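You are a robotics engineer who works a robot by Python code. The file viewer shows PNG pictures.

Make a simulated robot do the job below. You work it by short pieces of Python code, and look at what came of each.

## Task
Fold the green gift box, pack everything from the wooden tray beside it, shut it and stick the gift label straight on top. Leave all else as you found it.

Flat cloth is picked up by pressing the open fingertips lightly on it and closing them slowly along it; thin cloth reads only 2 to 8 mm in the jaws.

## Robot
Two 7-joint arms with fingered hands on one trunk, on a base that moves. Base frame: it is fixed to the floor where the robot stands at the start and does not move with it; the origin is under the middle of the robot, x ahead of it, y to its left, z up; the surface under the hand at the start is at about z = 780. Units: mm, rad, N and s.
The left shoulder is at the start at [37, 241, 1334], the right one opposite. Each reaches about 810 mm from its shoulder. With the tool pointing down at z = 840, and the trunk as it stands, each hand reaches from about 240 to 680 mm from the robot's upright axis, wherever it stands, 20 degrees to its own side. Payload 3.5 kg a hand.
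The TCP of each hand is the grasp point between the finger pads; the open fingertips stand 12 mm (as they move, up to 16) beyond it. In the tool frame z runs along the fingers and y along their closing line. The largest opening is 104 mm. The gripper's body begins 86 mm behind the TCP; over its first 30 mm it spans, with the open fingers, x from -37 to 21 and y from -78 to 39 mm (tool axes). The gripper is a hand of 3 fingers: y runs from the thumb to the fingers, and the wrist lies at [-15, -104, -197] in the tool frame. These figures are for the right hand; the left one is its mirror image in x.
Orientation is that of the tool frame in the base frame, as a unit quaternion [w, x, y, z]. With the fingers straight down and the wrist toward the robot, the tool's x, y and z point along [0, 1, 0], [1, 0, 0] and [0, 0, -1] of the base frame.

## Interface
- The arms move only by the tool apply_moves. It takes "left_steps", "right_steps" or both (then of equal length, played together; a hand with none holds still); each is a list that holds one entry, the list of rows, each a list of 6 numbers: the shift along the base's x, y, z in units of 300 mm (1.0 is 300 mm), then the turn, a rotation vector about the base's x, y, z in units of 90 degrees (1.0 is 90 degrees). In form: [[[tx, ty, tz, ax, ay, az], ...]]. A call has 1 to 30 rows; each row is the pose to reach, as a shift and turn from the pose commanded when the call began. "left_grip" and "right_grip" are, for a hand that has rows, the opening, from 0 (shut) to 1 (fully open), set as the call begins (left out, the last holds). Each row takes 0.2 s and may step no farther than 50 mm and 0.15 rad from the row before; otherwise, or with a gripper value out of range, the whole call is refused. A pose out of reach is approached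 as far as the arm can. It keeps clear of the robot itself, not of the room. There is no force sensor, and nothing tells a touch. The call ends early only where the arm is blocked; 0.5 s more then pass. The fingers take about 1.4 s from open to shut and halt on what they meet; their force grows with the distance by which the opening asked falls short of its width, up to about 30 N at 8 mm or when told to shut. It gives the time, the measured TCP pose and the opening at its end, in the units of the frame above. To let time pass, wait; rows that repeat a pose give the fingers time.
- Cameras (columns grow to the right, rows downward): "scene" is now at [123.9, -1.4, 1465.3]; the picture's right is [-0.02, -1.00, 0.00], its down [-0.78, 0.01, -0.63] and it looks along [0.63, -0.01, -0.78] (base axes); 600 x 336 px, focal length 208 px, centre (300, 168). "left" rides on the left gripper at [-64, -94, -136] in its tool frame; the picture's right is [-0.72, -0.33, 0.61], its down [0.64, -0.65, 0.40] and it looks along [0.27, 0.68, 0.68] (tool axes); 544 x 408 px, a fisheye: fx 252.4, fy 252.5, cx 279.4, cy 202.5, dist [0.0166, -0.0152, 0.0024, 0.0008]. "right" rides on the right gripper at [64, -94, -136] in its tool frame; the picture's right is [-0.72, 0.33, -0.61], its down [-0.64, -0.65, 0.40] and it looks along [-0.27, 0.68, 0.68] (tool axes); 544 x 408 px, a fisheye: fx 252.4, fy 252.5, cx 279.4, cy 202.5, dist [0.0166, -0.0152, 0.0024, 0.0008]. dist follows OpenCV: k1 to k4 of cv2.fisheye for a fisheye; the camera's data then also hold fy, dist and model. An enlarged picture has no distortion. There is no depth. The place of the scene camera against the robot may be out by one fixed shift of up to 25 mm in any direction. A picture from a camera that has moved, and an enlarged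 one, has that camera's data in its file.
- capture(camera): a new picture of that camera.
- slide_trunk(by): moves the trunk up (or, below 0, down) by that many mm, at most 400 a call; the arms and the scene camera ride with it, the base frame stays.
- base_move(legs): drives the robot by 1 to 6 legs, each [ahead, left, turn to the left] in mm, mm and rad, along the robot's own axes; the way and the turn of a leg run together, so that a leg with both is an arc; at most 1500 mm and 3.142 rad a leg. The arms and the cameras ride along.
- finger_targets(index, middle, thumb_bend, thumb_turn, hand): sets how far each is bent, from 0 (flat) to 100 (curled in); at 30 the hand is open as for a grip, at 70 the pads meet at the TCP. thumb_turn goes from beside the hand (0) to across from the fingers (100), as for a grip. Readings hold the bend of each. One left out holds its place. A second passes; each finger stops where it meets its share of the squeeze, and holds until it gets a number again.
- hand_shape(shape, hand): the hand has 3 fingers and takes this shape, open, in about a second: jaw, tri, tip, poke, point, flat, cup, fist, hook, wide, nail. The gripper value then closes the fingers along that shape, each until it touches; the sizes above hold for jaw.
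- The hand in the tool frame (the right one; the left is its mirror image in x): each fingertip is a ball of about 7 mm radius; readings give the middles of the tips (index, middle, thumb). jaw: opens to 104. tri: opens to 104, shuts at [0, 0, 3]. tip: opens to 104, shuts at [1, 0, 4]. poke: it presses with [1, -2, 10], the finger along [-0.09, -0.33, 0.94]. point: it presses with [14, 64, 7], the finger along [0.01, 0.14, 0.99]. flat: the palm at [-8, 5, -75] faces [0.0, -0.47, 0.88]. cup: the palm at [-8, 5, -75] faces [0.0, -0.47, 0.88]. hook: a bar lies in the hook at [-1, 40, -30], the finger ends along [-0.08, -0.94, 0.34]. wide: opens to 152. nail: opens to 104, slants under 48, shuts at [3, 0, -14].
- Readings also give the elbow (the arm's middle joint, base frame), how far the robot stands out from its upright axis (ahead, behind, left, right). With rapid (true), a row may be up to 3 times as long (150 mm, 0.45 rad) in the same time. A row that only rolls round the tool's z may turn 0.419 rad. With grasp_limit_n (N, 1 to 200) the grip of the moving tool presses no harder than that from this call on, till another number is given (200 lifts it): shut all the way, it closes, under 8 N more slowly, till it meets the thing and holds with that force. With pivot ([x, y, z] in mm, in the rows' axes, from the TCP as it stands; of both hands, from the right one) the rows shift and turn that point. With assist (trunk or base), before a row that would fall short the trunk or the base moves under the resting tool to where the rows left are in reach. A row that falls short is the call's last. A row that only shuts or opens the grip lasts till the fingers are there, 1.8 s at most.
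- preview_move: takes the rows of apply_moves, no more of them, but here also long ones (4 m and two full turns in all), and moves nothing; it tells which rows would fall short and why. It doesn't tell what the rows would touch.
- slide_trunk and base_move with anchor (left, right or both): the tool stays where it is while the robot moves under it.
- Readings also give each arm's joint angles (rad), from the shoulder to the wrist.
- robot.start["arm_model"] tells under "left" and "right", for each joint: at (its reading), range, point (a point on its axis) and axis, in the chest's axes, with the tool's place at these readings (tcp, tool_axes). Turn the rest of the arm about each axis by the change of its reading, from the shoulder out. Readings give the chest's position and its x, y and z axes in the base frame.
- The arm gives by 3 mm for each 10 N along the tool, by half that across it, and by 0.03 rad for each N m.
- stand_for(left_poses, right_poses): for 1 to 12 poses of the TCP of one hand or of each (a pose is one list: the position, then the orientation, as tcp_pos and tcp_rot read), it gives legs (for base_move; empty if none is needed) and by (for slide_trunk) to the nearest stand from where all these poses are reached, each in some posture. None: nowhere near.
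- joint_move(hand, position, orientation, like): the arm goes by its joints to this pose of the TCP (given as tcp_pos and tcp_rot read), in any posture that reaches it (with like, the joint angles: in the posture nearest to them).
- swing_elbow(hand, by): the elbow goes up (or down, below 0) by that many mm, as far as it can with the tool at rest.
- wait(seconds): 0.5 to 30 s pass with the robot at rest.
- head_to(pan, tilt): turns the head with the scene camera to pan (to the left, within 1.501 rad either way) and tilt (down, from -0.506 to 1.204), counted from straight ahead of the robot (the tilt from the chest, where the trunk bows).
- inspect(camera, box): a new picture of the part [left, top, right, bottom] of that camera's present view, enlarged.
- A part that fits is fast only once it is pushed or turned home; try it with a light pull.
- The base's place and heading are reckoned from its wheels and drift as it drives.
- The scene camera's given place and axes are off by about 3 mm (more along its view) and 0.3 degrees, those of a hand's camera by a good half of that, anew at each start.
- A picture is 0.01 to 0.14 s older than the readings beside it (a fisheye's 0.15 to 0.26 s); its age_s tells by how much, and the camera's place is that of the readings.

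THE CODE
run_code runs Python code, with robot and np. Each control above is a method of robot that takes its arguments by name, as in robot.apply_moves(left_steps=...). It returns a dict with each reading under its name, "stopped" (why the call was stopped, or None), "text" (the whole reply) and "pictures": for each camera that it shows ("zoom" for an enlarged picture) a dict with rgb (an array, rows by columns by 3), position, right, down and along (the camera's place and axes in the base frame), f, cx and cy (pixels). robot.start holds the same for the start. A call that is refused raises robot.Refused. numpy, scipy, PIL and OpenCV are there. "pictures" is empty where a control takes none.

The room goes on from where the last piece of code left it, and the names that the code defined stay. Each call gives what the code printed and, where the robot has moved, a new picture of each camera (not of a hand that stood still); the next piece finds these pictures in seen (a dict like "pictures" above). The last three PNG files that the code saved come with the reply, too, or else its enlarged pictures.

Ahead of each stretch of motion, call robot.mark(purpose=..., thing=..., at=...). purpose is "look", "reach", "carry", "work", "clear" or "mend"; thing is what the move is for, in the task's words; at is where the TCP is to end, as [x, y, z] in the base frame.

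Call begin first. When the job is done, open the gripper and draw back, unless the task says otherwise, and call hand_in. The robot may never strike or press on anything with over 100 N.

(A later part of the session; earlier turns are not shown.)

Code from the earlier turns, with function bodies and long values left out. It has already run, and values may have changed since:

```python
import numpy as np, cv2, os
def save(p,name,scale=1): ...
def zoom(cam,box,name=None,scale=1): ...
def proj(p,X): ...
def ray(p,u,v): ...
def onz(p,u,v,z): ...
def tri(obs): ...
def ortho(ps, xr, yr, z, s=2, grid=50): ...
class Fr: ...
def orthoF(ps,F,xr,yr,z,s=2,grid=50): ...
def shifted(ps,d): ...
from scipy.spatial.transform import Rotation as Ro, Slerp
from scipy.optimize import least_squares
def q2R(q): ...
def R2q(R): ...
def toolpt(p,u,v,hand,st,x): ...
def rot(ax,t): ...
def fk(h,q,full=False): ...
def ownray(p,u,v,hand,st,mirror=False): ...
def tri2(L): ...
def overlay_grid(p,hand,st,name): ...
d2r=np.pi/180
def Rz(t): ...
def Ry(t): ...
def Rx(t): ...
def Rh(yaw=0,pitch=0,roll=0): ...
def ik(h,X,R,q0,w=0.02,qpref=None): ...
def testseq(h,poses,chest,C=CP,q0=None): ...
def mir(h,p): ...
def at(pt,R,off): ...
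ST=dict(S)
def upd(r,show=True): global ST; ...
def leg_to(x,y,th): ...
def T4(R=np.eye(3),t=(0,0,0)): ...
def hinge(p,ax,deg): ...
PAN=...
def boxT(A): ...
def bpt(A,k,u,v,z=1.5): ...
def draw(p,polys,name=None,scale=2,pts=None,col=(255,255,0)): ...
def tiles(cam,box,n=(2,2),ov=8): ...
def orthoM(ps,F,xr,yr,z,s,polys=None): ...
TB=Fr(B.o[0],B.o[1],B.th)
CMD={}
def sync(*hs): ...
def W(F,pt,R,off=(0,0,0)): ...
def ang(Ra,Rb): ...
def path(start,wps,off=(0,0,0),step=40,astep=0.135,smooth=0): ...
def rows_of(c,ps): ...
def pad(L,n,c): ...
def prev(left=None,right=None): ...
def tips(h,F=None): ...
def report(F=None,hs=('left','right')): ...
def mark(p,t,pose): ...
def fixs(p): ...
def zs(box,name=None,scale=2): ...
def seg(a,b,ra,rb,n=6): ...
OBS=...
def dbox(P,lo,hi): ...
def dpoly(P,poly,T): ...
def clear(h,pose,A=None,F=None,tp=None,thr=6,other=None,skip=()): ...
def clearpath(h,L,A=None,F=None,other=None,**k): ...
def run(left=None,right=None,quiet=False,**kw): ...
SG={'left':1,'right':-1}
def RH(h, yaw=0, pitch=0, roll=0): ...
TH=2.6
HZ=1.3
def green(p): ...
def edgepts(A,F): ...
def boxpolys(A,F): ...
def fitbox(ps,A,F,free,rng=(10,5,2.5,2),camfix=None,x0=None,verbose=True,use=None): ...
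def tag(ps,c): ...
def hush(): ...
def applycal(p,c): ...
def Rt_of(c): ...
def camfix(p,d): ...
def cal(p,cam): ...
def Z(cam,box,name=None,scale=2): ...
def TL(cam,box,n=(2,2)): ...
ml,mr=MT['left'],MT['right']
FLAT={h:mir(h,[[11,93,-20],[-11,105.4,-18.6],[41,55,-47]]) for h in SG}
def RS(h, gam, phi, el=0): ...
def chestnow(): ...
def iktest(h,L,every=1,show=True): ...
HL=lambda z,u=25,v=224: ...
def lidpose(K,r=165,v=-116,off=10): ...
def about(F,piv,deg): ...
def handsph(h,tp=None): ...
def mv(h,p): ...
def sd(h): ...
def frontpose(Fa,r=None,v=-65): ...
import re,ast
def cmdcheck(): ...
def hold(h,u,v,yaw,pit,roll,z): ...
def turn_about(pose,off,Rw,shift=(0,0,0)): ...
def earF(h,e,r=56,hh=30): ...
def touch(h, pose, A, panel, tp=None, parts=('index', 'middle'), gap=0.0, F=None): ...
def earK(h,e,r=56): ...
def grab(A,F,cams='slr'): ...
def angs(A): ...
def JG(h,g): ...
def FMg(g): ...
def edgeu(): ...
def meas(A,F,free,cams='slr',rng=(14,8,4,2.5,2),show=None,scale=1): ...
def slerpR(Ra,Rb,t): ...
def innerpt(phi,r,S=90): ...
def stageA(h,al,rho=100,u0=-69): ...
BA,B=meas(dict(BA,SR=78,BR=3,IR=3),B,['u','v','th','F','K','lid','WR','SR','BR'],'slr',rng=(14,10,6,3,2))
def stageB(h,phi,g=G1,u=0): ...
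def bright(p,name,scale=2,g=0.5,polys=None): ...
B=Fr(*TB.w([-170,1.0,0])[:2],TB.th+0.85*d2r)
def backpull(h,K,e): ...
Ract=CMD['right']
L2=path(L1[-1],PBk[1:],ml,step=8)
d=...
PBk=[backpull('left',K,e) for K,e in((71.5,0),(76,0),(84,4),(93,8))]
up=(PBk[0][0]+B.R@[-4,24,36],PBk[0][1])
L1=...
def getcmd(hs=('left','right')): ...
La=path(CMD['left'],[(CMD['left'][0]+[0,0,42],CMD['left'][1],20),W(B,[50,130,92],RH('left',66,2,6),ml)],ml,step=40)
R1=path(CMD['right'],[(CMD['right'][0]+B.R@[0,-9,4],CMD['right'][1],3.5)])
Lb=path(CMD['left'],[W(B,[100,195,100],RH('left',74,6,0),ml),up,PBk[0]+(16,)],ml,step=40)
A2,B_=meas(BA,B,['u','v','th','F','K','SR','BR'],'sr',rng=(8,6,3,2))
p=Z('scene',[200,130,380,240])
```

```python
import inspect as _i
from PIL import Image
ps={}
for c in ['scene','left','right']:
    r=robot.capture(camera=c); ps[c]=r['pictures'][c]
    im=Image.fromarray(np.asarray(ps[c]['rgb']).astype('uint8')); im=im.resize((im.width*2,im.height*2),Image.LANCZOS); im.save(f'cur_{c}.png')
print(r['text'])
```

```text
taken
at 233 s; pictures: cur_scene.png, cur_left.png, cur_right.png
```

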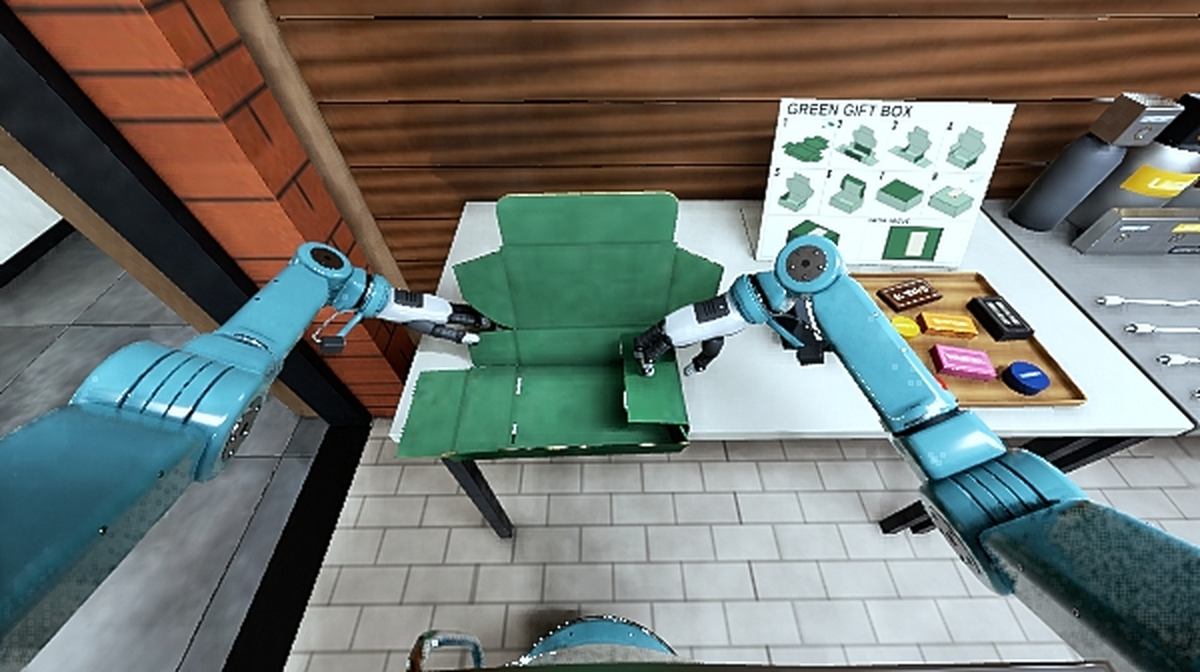

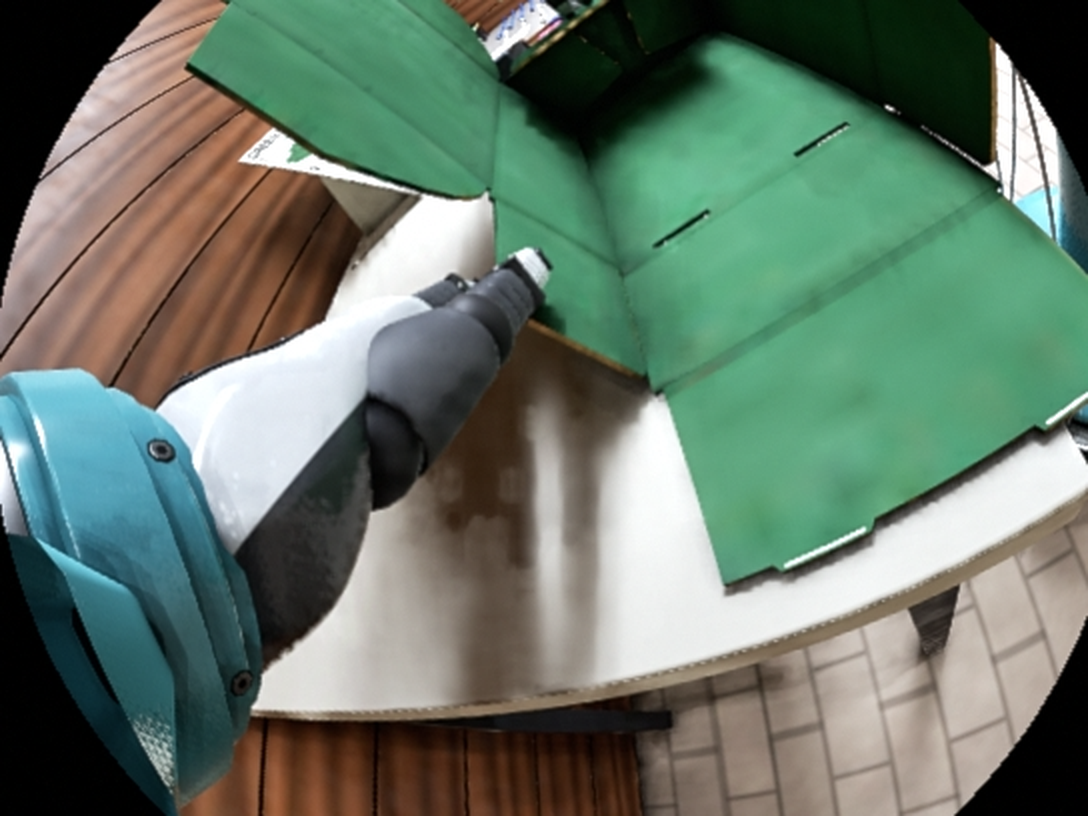

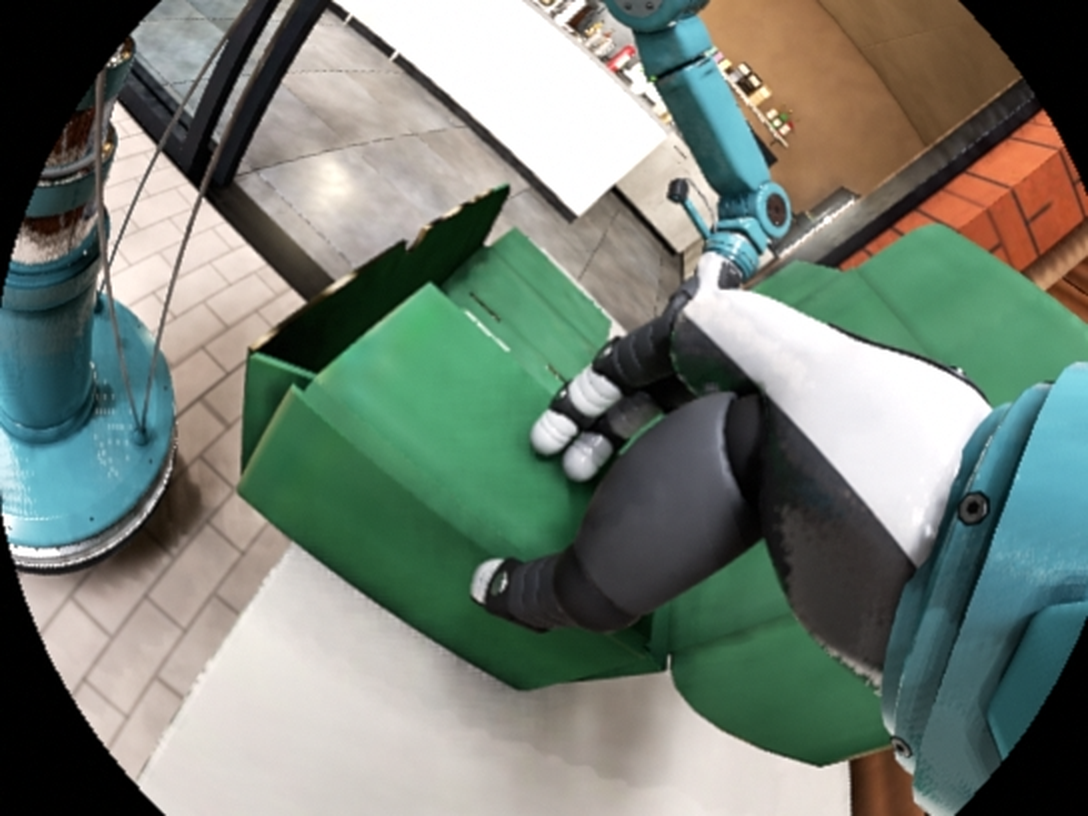

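```python
np.set_printoptions(precision=1,suppress=True)
print(ml,mr)
for p in PBk: print(B.l(p[0]), np.round(B.R.T@p[1],2).tolist())
print('CMD L',B.l(CMD['left'][0]),np.round(B.R.T@CMD['left'][1],2).tolist())
print('CMD R',B.l(CMD['right'][0]),np.round(B.R.T@CMD['right'][1],2).tolist())
report(B)
print(ST['text'])
for k,v in PAN.items(): print(k,v)
print(OBS)
```

```text
[ 11.  105.4 -18.6] [-11.  105.4 -18.6]
[111.1 245.4  16.1] [[0.97, 0.24, 0.03], [0.24, -0.96, -0.1], [0.0, 0.1, -0.99]]
[105.  245.4  16.8] [[0.97, 0.24, 0.03], [0.24, -0.96, -0.1], [0.0, 0.1, -0.99]]
[ 91.5 246.5  21.8] [[0.97, 0.24, 0.03], [0.24, -0.96, -0.1], [0.0, 0.1, -0.99]]
[ 75.9 246.8  24. ] [[0.97, 0.24, 0.03], [0.24, -0.96, -0.1], [0.0, 0.1, -0.99]]
CMD L [111.1 245.4  16.1] [[0.97, 0.24, 0.03], [0.24, -0.96, -0.1], [0.0, 0.1, -0.99]]
CMD R [   2.6 -114.2   93.9] [[-1.0, 0.02, -0.02], [0.02, 0.98, 0.21], [0.03, 0.21, -0.98]]
left tcp [115.4 246.3  15.4] err [ 4.3  1.  -0.7] 0.008 tips [[127.0, 152.6, 49.2], [151.4, 149.0, 46.2], [87.8, 187.5, 68.0]] open 95.9 bend [1.0, 0.0, 70.0, 0.0] q [1.01, 0.35, -0.49, 0.46, 1.4, -1.28, -1.64] elbow [-159.  326.  297.]
right tcp [   3.9 -113.6   96.9] err [1.2 0.6 3. ] 0.053 tips [[-2.1, -82.8, 99.4], [14.6, -82.3, 100.1], [4.5, -144.3, 87.1]] open 47.3 bend [52.0, 52.0, 52.0, 100.0] q [0.66, 0.38, -0.47, 1.47, 1.34, -1.45, -1.15] elbow [-243. -348.  223.]
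time: 0.0
left_tcp_pos: [358.2, 197.9, 1033.4]
left_tcp_rot: [0.0, 0.707, 0.707, -0.001]
left_opening: 103.7
left_shape: jaw
left_bend: [30.0, 30.0, 30.0, 97.0]
left_fingertips: [[-6.6, 58.1, 3.3], [11.4, 58.8, 3.8], [-0.9, -59.5, 2.1]]
left_joint angles: [0.087, 0.3, -0.272, 2.487, 0.084, -1.822, 0.415]
left_elbow: [76.2, 320.2, 1046.3]
right_tcp_pos: [453.4, -134.0, 1018.8]
right_tcp_rot: [0.0, 0.707, 0.707, 0.0]
right_opening: 103.5
right_shape: jaw
right_bend: [30.0, 30.0, 30.0, 97.0]
right_fingertips: [[6.2, 58.3, 3.0], [-11.0, 58.8, 4.0], [0.1, -58.5, 2.0]]
right_joint angles: [0.506, 0.374, -0.656, 2.07, 0.173, -1.686, 0.745]
right_elbow: [183.8, -334.5, 1089.7]
trunk travel left (down, up): [-429.0, 325.0]
robot x, y, heading: [-2.2, -2.6, 0.001]
stands out: [529.0, 240.0, 386.0, 405.0]
chest position: [18.3, 0.2, 1334.3]
chest axes: [[0.9989, 0.0, -0.0478], [0.0, 1.0, 0.0], [0.0478, 0.0, 0.9989]]
head pan, tilt: [-0.016, 0.89]
base [(-82, -128), (-82, 128), (82, 128), (82, -128)]
F [(-82, -125), (-82, 125), (-161, 125), (-161, 11), (-150, 0), (-161, -11), (-161, -125)]
K [(82, -125), (82, 125), (160, 125), (160, -125)]
lid [(160, -117.5), (160, 117.5), (320, 117.5), (320, -117.5)]
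tuck [(320, -112), (320, 112), (372, 112), (386, 106), (392, 92), (392, -92), (386, -106), (372, -112)]
FeL [(-85, 125), (-85, 198), (-90, 202), (-145, 202), (-157, 177), (-160, 125)]
KeL [(85, 125), (85, 198), (90, 202), (143, 202), (155, 177), (158, 125)]
SL [(-83, 128), (83, 128), (83, 207.5), (-83, 207.5)]
BL [(-79, 207.5), (79, 207.5), (79, 213.5), (-79, 213.5)]
IL [(-79, 213.5), (79, 213.5), (76, 290.5), (58, 290.5), (57, 293.5), (29, 293.5), (28, 290.5), (-28, 290.5), (-29, 293.5), (-57, 293.5), (-58, 290.5), (-76, 290.5)]
WL [(161, 117.5), (313, 117.5), (289, 187), (229, 187), (200, 168), (178, 149), (166, 132)]
s1L [(27, 119), (60, 119), (60, 124), (27, 124)]
s2L [(-27, 119), (-60, 119), (-60, 124), (-27, 124)]
FeR [(-85, -125), (-85, -198), (-90, -202), (-145, -202), (-157, -177), (-160, -125)]
KeR [(85, -125), (85, -198), (90, -202), (143, -202), (155, -177), (158, -125)]
SR [(-83, -128), (83, -128), (83, -207.5), (-83, -207.5)]
BR [(-79, -207.5), (79, -207.5), (79, -213.5), (-79, -213.5)]
IR [(-79, -213.5), (79, -213.5), (76, -290.5), (58, -290.5), (57, -293.5), (29, -293.5), (28, -290.5), (-28, -290.5), (-29, -293.5), (-57, -293.5), (-58, -290.5), (-76, -290.5)]
WR [(161, -117.5), (313, -117.5), (289, -187), (229, -187), (200, -168), (178, -149), (166, -132)]
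s1R [(27, -119), (60, -119), (60, -124), (27, -124)]
s2R [(-27, -119), (-60, -119), (-60, -124), (-27, -124)]
{'table': ((-219, -1000, -24), (396, 305, 0)), 'disp': ((-80, -466, 0), (46, -333, 72)), 'card': ((135, -770, 0), (280, -340, 290)), 'wall': ((400, -1500, -700), (500, 400, 1500)), 'tray': ((-200, -790, 0), (120, -475, 35))}
at 233 s; pictures: none, as the robot has not moved
```

```python
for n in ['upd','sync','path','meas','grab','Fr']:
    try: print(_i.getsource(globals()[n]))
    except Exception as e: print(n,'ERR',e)
L=path(CMD['left'],PBk[1:],ml,step=8)
prev(left=L)
print(HZ,TH)
pL=Z('left',[120,0,460,255],'zl.png',1); pR=Z('right',[100,130,360,360],'zr.png',1)
bright(pL,'zl.png',1.5,0.6); bright(pR,'zr.png',1.5,0.6)
```

```text
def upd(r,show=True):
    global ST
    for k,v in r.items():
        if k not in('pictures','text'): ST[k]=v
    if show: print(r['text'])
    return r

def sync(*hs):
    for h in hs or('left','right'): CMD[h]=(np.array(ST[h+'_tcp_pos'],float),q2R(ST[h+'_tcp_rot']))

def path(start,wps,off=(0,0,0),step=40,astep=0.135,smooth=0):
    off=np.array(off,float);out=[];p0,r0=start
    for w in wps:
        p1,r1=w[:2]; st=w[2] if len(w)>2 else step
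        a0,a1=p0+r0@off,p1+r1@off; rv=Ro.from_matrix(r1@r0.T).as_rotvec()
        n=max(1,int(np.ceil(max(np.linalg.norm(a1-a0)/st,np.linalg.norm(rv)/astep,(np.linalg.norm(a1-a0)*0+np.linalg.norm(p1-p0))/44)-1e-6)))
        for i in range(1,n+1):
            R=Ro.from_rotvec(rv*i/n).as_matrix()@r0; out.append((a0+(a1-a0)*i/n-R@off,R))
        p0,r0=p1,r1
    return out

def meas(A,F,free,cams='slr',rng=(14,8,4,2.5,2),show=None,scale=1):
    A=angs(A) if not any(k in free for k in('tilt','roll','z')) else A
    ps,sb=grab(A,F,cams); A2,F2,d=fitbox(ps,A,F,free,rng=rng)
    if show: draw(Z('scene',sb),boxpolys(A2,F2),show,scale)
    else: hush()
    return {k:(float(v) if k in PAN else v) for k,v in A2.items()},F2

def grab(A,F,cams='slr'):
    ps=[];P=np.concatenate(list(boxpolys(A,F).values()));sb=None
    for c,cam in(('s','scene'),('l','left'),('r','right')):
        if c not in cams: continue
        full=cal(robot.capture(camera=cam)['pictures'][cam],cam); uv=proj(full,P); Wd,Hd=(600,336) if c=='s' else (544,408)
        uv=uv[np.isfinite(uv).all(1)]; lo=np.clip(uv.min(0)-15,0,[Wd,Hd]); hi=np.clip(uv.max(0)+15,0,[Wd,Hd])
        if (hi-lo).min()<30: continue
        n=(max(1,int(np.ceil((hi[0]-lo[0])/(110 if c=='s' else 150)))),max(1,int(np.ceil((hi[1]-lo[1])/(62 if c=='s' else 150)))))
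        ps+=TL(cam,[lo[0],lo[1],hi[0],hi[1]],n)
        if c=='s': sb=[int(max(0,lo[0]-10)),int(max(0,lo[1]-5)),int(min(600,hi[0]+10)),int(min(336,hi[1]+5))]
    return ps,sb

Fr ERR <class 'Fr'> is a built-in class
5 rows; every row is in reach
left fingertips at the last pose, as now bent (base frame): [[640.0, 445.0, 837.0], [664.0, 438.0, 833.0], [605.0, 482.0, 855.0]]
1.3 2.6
at 233 s; pictures: scene, zl.png, zr.png
```

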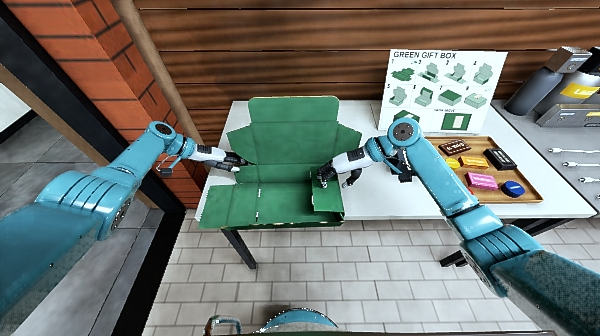

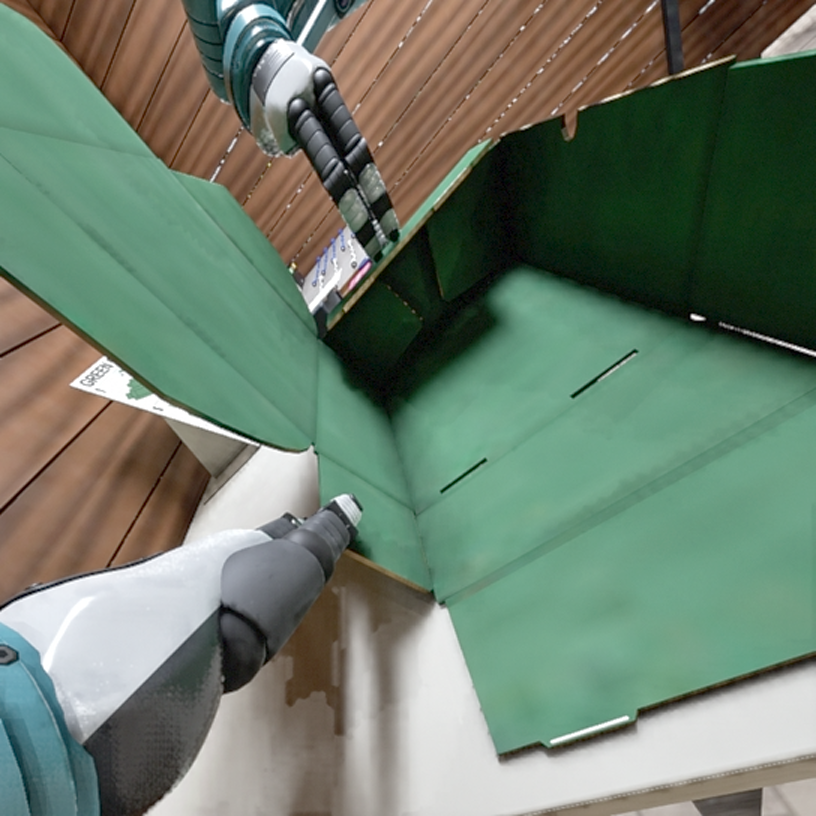

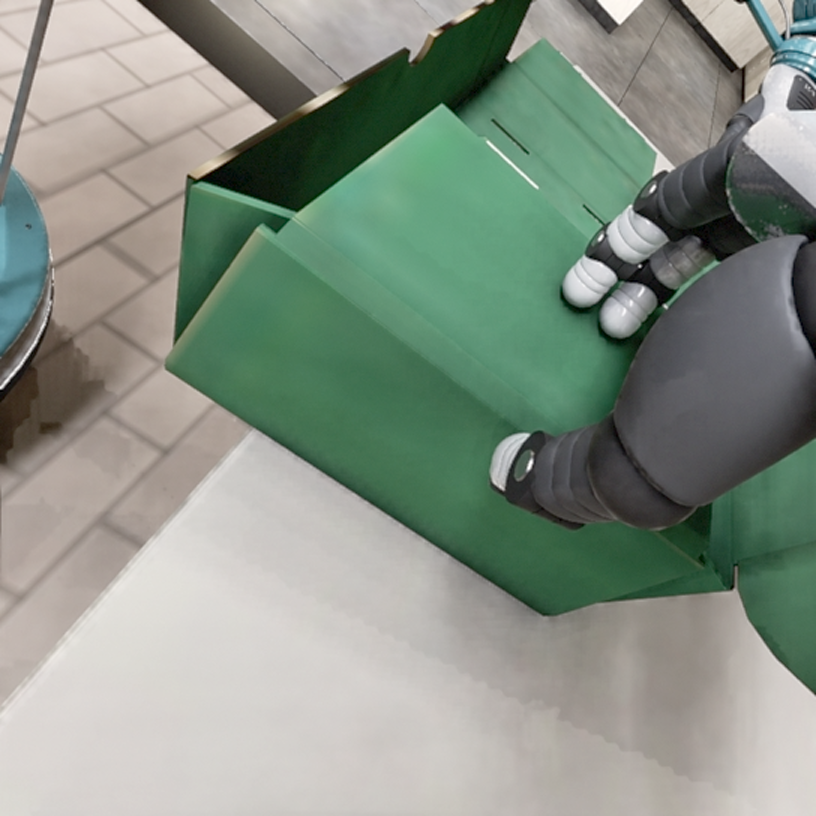

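```python
sh=B.R@np.array([-4,0,0.])
PB2=[(p+sh,R) for p,R in PBk]
mark('work','back wall of the green gift box',PB2[3])
L=path(CMD['left'],PB2[1:3],ml,step=8)
run(left=L)
A3,B3=meas(A2,B_,['u','v','th','K','F','KeL','lid'],show='m.png',scale=1)
pL=Z('left',[120,0,460,255]); bright(pL,'zl.png',1.5,0.5)
```

```text
left tcp [ 91.3 244.1  20.5] err [ 3.8 -2.4 -1.3] 0.01 tips [[103.9, 150.5, 55.2], [127.6, 146.8, 51.1], [63.9, 185.1, 73.1]] open 0.0 bend [0.0, 0.0, 70.0, 0.0] q [0.84, 0.46, -0.48, 0.82, 1.4, -1.29, -1.46] elbow [-198.  356.  265.]
fit n 705 med 0.79 delta {'u': -0.5, 'v': -0.42, 'th': 0.35, 'K': 2.37, 'F': -0.02, 'KeL': 7.56, 'lid': -3.76} | pose in TB [-171.9   -0.1] 1.22 {'K': 79.3, 'lid': 6.7, 'KeR': 113.0, 'WR': 12.0, 'F': 74.8, 'SR': 88.9, 'BR': 33.7, 'IR': 42.0, 'FeL': -0.8, 'FeR': 108.0, 'KeL': 7.6} {'lid': 13, 'tuck': 84, 'WL': 70, 'KeL': 11, 'IL': 113, 'base': 81, 'F': 98, 'FeL': 52, 'SL': 15, 'WR': 37, 'K': 9, 'SR': 67, 'IR': 22, 'FeR': 21, 'KeR': 12}
at 235 s; pictures: scene, left, m.png, zl.png
```

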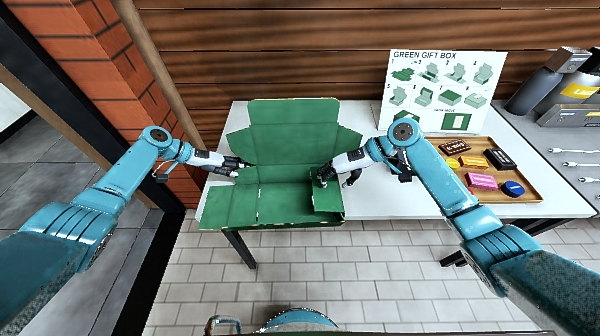

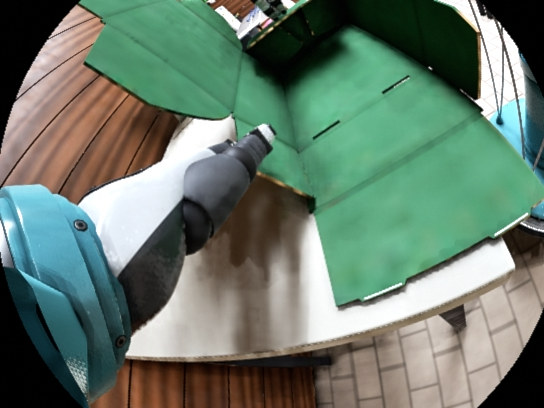

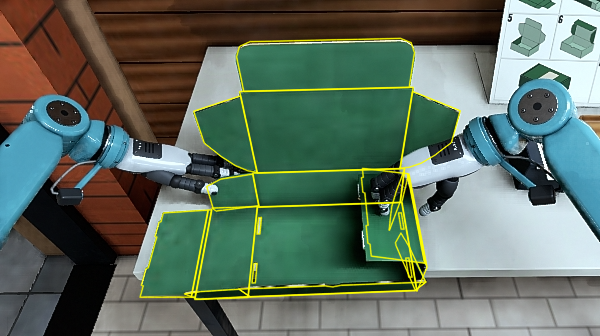

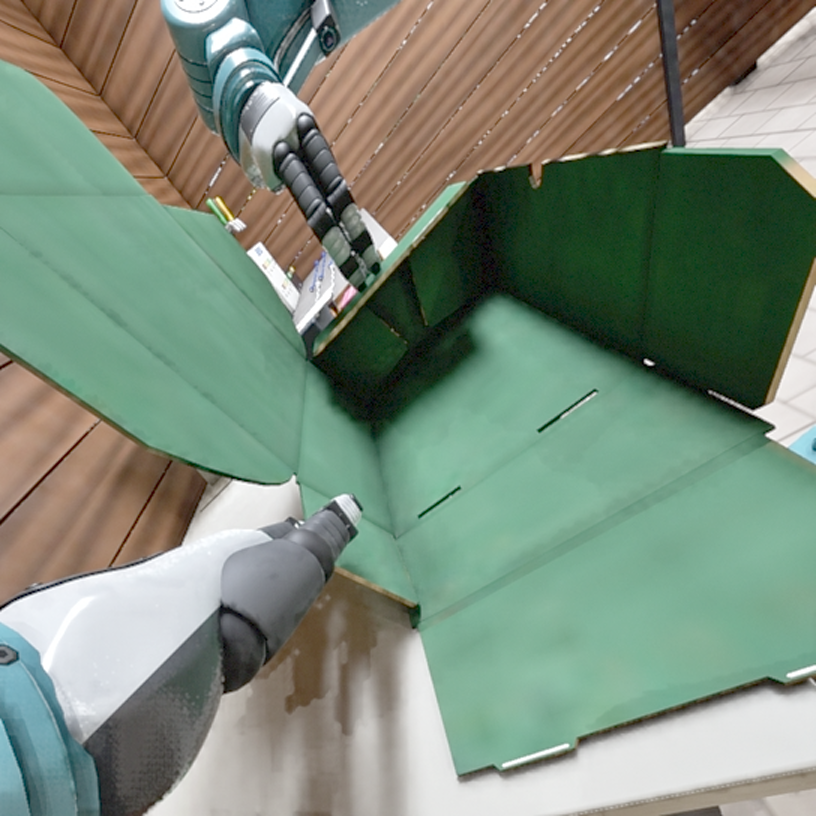

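```python
L=path(CMD['left'],PB2[3:],ml,step=8)
run(left=L)
A3,B3=meas(dict(A3,K=87),B3,['u','v','th','K','F','KeL','lid'],show='m.png',scale=1)
pL=Z('left',[160,0,400,180]); bright(pL,'zl.png',1.5,0.45)
```

```text
left tcp [ 75.2 244.4  22.6] err [ 3.3 -2.4 -1.4] 0.008 tips [[86.6, 150.5, 56.1], [111.3, 147.1, 53.4], [47.7, 185.5, 75.3]] open 95.8 bend [0.0, 0.0, 70.0, 0.0] q [0.76, 0.51, -0.47, 0.98, 1.4, -1.29, -1.39] elbow [-218.  372.  255.]
fit n 683 med 0.87 delta {'u': -1.99, 'v': -1.46, 'th': 1.5, 'K': -1.9, 'F': 0.38, 'KeL': 0.89, 'lid': 1.55} | pose in TB [-173.8   -1.6] 2.72 {'K': 85.1, 'lid': 8.3, 'KeR': 113.0, 'WR': 12.0, 'F': 75.2, 'SR': 88.9, 'BR': 33.7, 'IR': 42.0, 'FeL': -0.8, 'FeR': 108.0, 'KeL': 8.4} {'tuck': 79, 'WL': 68, 'KeL': 20, 'IL': 92, 'base': 77, 'F': 117, 'FeL': 55, 'SL': 14, 'lid': 9, 'WR': 28, 'SR': 66, 'IR': 20, 'FeR': 18, 'KeR': 12, 'K': 8}
at 236 s; pictures: scene, left, m.png, zl.png
```

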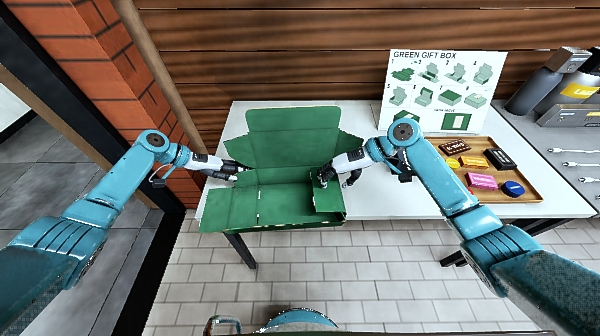

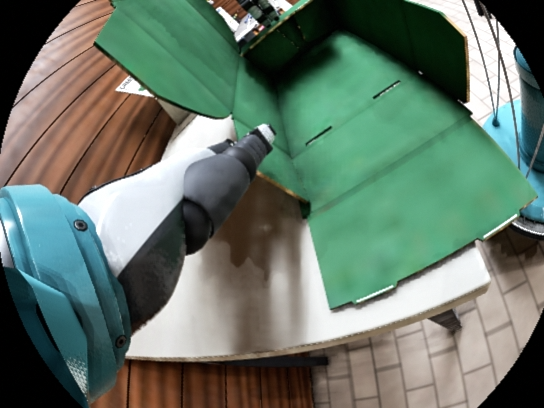

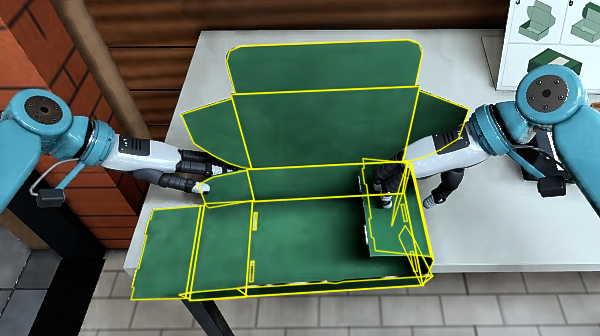

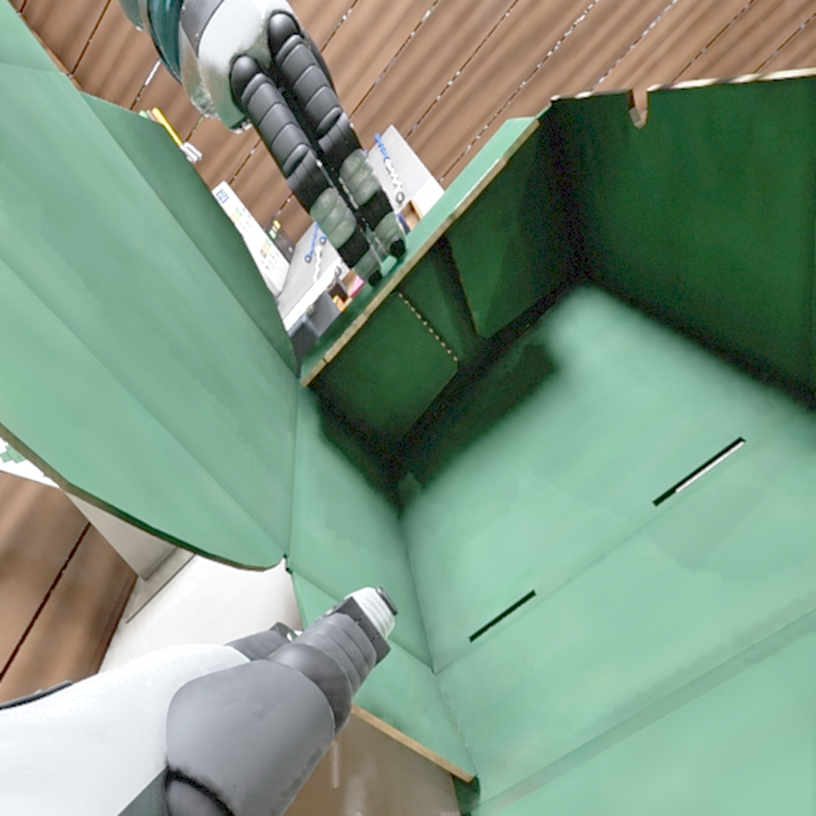

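```python
A4,B4=meas(A3,B3,['u','v','th','K','F','KeR','FeR','SR','IR','BR','lid'],show=None)
pL=Z('left',[230,10,330,85]); bright(pL,'zl.png',1.5,0.4); bright(pL,'zl2.png',1.5,0.4,polys={k:v for k,v in boxpolys(A4,B4).items() if k in('KeR','FeR','IR','SR','K','F')})
pR=Z('right',[250,250,400,380]); bright(pR,'zr.png',1.5,0.5)
```

```text
fit n 736 med 0.96 delta {'u': -0.21, 'v': 0.94, 'th': -0.07, 'K': -0.39, 'F': 0.23, 'KeR': -33.31, 'FeR': -22.37, 'SR': -0.89, 'IR': 14.77, 'BR': -1.19, 'lid': 0.47} | pose in TB [-174.1   -0.7] 2.66 {'K': 84.7, 'lid': 8.8, 'KeR': 79.7, 'WR': 12.0, 'F': 75.4, 'SR': 88.1, 'BR': 32.6, 'IR': 56.8, 'FeL': -0.8, 'FeR': 85.6, 'KeL': 8.4} {'lid': 7, 'tuck': 88, 'WL': 71, 'KeL': 23, 'IL': 89, 'base': 77, 'F': 115, 'FeL': 54, 'SL': 14, 'WR': 33, 'FeR': 28, 'KeR': 33, 'SR': 69, 'IR': 29, 'K': 6}
at 236 s; pictures: zl.png, zl2.png, zr.png
```

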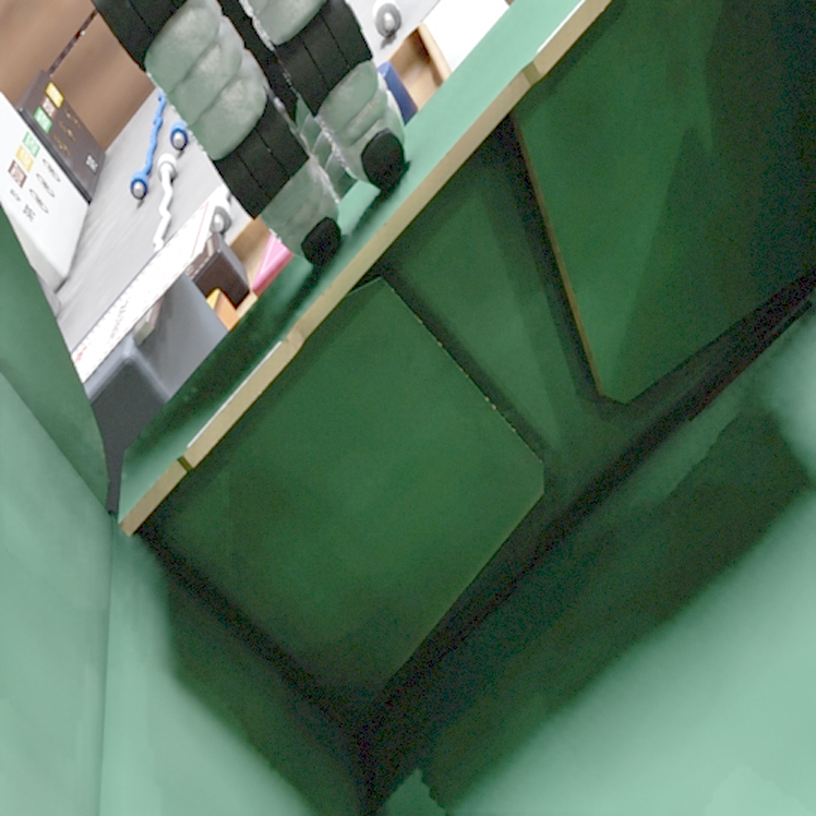

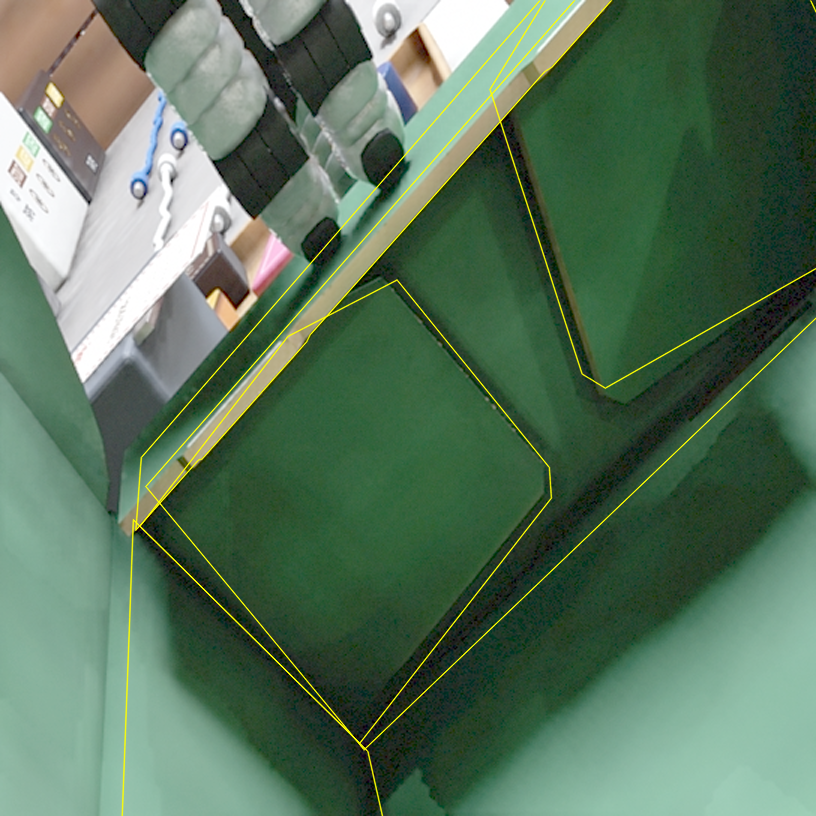

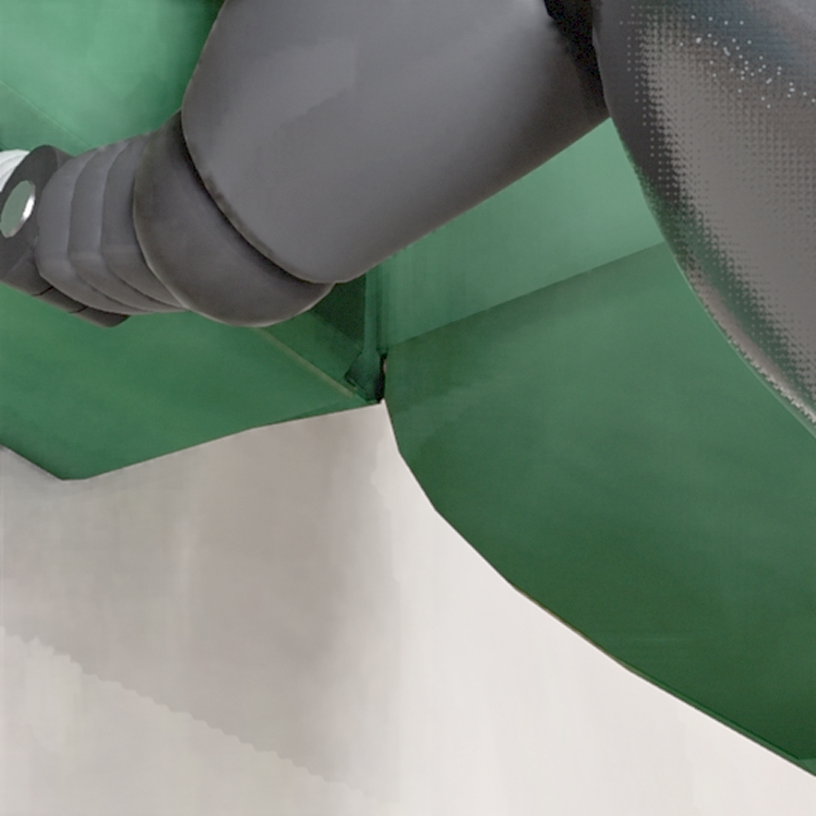

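```python
B=B3; A=dict(A3,KeR=92,IR=48,BR=33,SR=88.5)
def frontL(Fa,v=-20,r=62,yaw=60,pit=18,roll=8):
    pt=bpt({'F':Fa},'F',-82-r,v,-7.5)
    return W(B,pt,RH('left',yaw,pit,roll),ml)
sync('right')
c0=CMD['left']; m0=B.l(c0[0]+c0[1]@ml); print(m0)
R0l=B.R.T@c0[1]
for yaw,pit,roll in [(60,18,8),(70,15,10),(75,25,10),(65,30,15)]:
    wps=[W(B,m0+[12,8,0],R0l,ml)+(14,),W(B,m0+[8,72,12],R0l,ml),W(B,[20,215,135],RH('left',72,12,4),ml),W(B,[-115,90,125],RH('left',yaw,pit,roll),ml),W(B,[-122,0,75],RH('left',yaw,pit,roll),ml),frontL(68,yaw=yaw,pit=pit,roll=roll)]
    L=path(c0,wps,ml)
    print(yaw,pit,roll); clearpath('left',L[1:],A,B,other=CMD['right'],tp=FLAT['left'])
    prev(left=L+[frontL(90,yaw=yaw,pit=pit,roll=roll)])
    print(clear('left',frontL(90,yaw=yaw,pit=pit,roll=roll),dict(A,F=90),B,tp=FLAT['left'],other=CMD['right'],thr=10))
```

```text
[116.2 148.4  53.5]
60 18 8
left clearance {}
18 rows; every row is in reach
left fingertips at the last pose, as now bent (base frame): [[419.0, 282.0, 846.0], [444.0, 282.0, 843.0], [375.0, 312.0, 860.0]]
{'middle/F': 0.5}
70 15 10
left clearance {}
18 rows; every row is in reach
left fingertips at the last pose, as now bent (base frame): [[420.0, 287.0, 848.0], [444.0, 282.0, 843.0], [383.0, 323.0, 864.0]]
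{'middle/F': 0.5}
75 25 10
left clearance {'middle/F': (6.0, 15), 'wrist/FeL': (4.8, 15)}
18 rows; every row is in reach
left fingertips at the last pose, as now bent (base frame): [[420.0, 290.0, 846.0], [444.0, 282.0, 843.0], [386.0, 331.0, 854.0]]
{'middle/F': 0.5, 'palm/F': 6.5, 'palm/FeL': 8.8, 'wrist/FeL': 5.0}
65 30 15
left clearance {}
18 rows; every row is in reach
left fingertips at the last pose, as now bent (base frame): [[420.0, 287.0, 846.0], [444.0, 282.0, 843.0], [381.0, 324.0, 852.0]]
{'middle/F': 0.5}
at 236 s; pictures: scene
```

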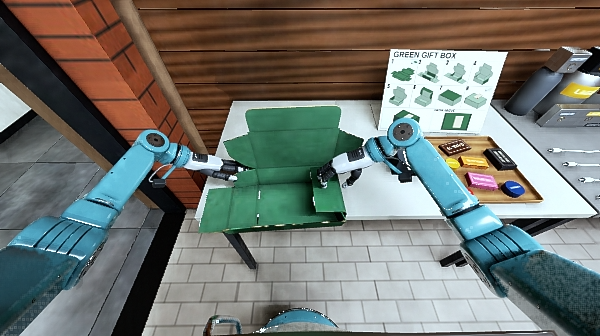

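```python
yaw,pit,roll=60,18,8
wps=[W(B,m0+[12,8,0],R0l,ml)+(14,),W(B,m0+[8,72,12],R0l,ml),W(B,[20,215,135],RH('left',72,12,4),ml),W(B,[-115,90,125],RH('left',yaw,pit,roll),ml),W(B,[-122,0,75],RH('left',yaw,pit,roll),ml),frontL(70)]
L=path(c0,wps,ml)
mark('reach','front wall of the green gift box',L[-1])
run(left=L)
A4,B4=meas(A,B,['u','v','th','K','F','KeL','lid'],show='m.png')
```

```text
left tcp [-167.    52.9    6.1] err [ 3.7 -2.6 -1.8] 0.01 tips [[-132.5, -24.9, 59.3], [-107.8, -23.0, 55.7], [-178.5, 3.8, 72.8]] open 95.8 bend [0.0, 0.0, 70.0, 0.0] q [-0.18, 0.43, -0.45, 2.06, 0.86, -0.82, -0.63] elbow [-440.  371.  177.]
fit n 750 med 1.01 delta {'u': -0.32, 'v': 0.98, 'th': -0.19, 'K': 2.01, 'F': 1.96, 'KeL': -9.22, 'lid': -1.87} | pose in TB [-174.2   -0.6] 2.53 {'K': 87.1, 'lid': 6.4, 'KeR': 92.0, 'WR': 12.0, 'F': 77.2, 'SR': 88.5, 'BR': 33.0, 'IR': 48.0, 'FeL': -0.8, 'FeR': 108.0, 'KeL': -0.8} {'tuck': 75, 'WL': 46, 'KeL': 8, 'SL': 38, 'IL': 86, 'base': 142, 'F': 158, 'FeL': 59, 'WR': 25, 'lid': 7, 'KeR': 9, 'SR': 52, 'IR': 21, 'FeR': 22, 'K': 2}
at 240 s; pictures: scene, left, m.png
```

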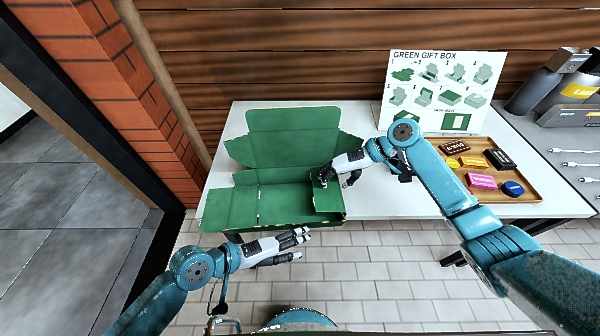

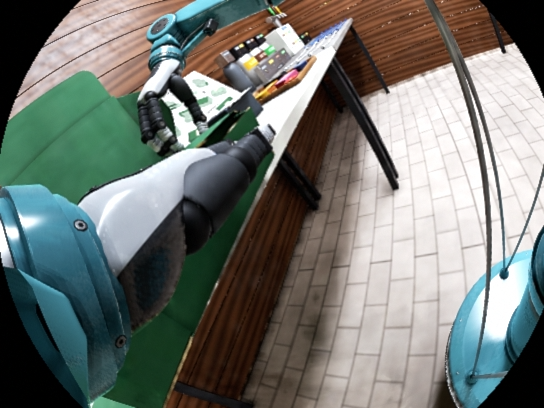

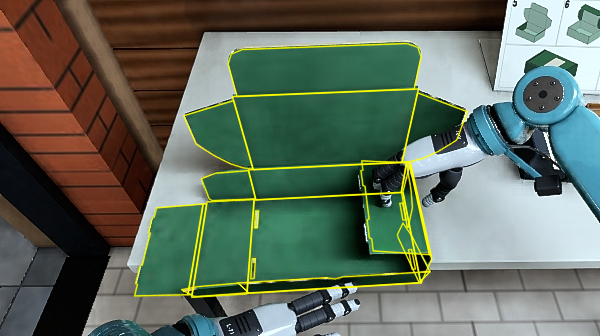

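```python
B=B4; A=A4
L=path(CMD['left'],[frontL(78),frontL(88)],ml,step=6)
mark('work','front wall of the green gift box',L[-1])
run(left=L)
A4,B4=meas(dict(A,F=88,FeR=92),B,['u','v','th','K','F','lid','SR','IR'],show='m.png')
pR=Z('right',[100,80,360,340]); bright(pR,'zr.png',1.5,0.6)
```

```text
left tcp [-148.3   53.1   12.7] err [ 3.9 -2.5 -1.6] 0.01 tips [[-114.1, -24.7, 66.2], [-91.2, -22.5, 61.3], [-160.1, 4.0, 79.4]] open 95.8 bend [0.0, 1.0, 70.0, 0.0] q [-0.12, 0.43, -0.45, 2.04, 0.89, -0.85, -0.62] elbow [-425.  367.  176.]
fit n 709 med 0.99 delta {'u': 2.87, 'v': -0.57, 'th': -0.3, 'K': -0.22, 'F': -0.12, 'lid': 0.06, 'SR': 0.36, 'IR': -39.59} | pose in TB [-171.3   -1.1] 2.23 {'K': 86.9, 'lid': 6.5, 'KeR': 92.0, 'WR': 12.0, 'F': 87.9, 'SR': 88.9, 'BR': 33.0, 'IR': 8.4, 'FeL': -0.8, 'FeR': 92.0, 'KeL': -0.8} {'tuck': 77, 'WL': 49, 'KeL': 7, 'SL': 34, 'IL': 83, 'base': 124, 'F': 111, 'FeL': 28, 'WR': 18, 'lid': 13, 'KeR': 10, 'SR': 77, 'IR': 44, 'FeR': 25, 'K': 9}
at 241 s; pictures: scene, left, m.png, zr.png
```

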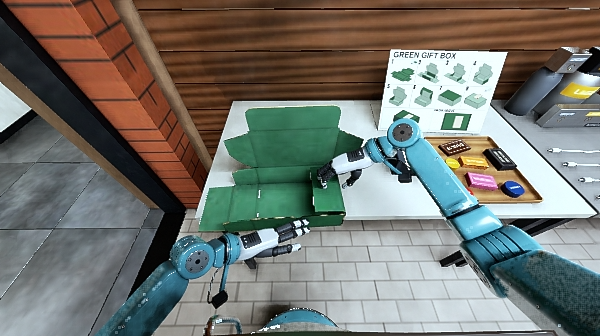

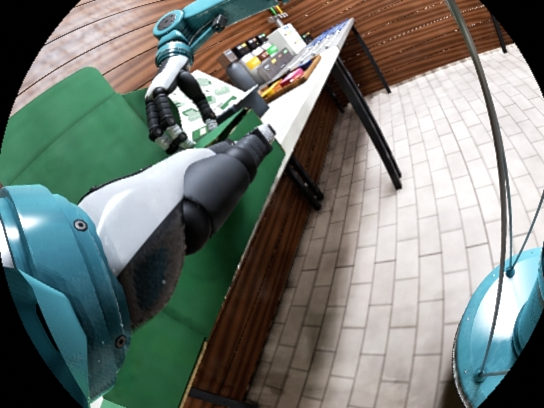

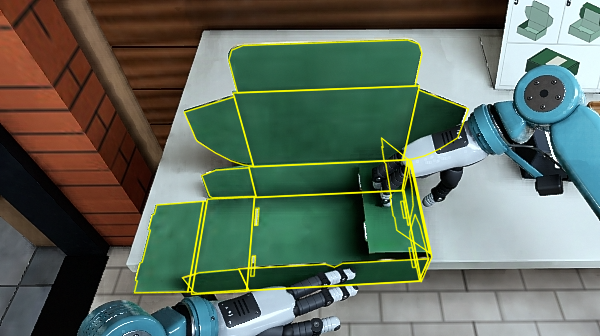

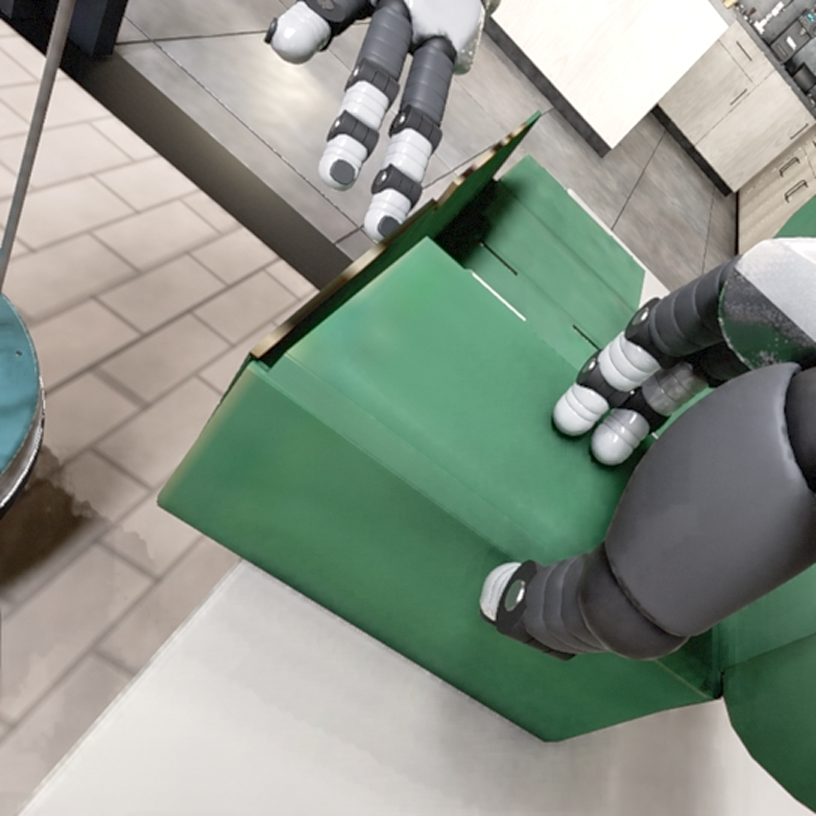

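```python
B=B4; A=dict(A4,IR=50)
g=0.47
def rollpose(h,v,z,pit,u=0,g=0.47): return W(B,[u,SG[h]*v,z],RH(h,90,pit,0),FMg(g))
print(B.l(CMD['right'][0]+CMD['right'][1]@FMg(g)))
wps=[rollpose('right',78,84,8,u=1),rollpose('right',74.5,68,4,u=0)]
L=path(CMD['right'],wps,FMg(g),step=8)
clearpath('right',L,dict(A,BR=55,IR=55),B,other=CMD['left'],skip=('IR','BR'))
mark('work','right inner wall of the green gift box',L[-1])
run(right=L)
pR=Z('right',[100,80,360,340]); bright(pR,'zr.png',1.5,0.6)
bright(Z('scene',[230,150,390,240]),'zs.png',1.5,0.6)
```

```text
[  2.9 -80.3  96.7]
right clearance {'thumb/SR': (-0.4, 4), 'wrist/WR': (3.2, 4)}
right tcp [  -0.5 -105.5   69.7] err [-0.5  0.6 -0.1] 0.01 tips [[-7.0, -73.7, 67.9], [10.1, -75.6, 67.4], [-0.4, -137.3, 63.9]] open 47.0 bend [52.0, 52.0, 52.0, 100.0] q [0.69, 0.35, -0.56, 1.42, 1.23, -1.45, -1.11] elbow [-243. -327.  227.]
at 242 s; pictures: scene, right, zr.png, zs.png
```

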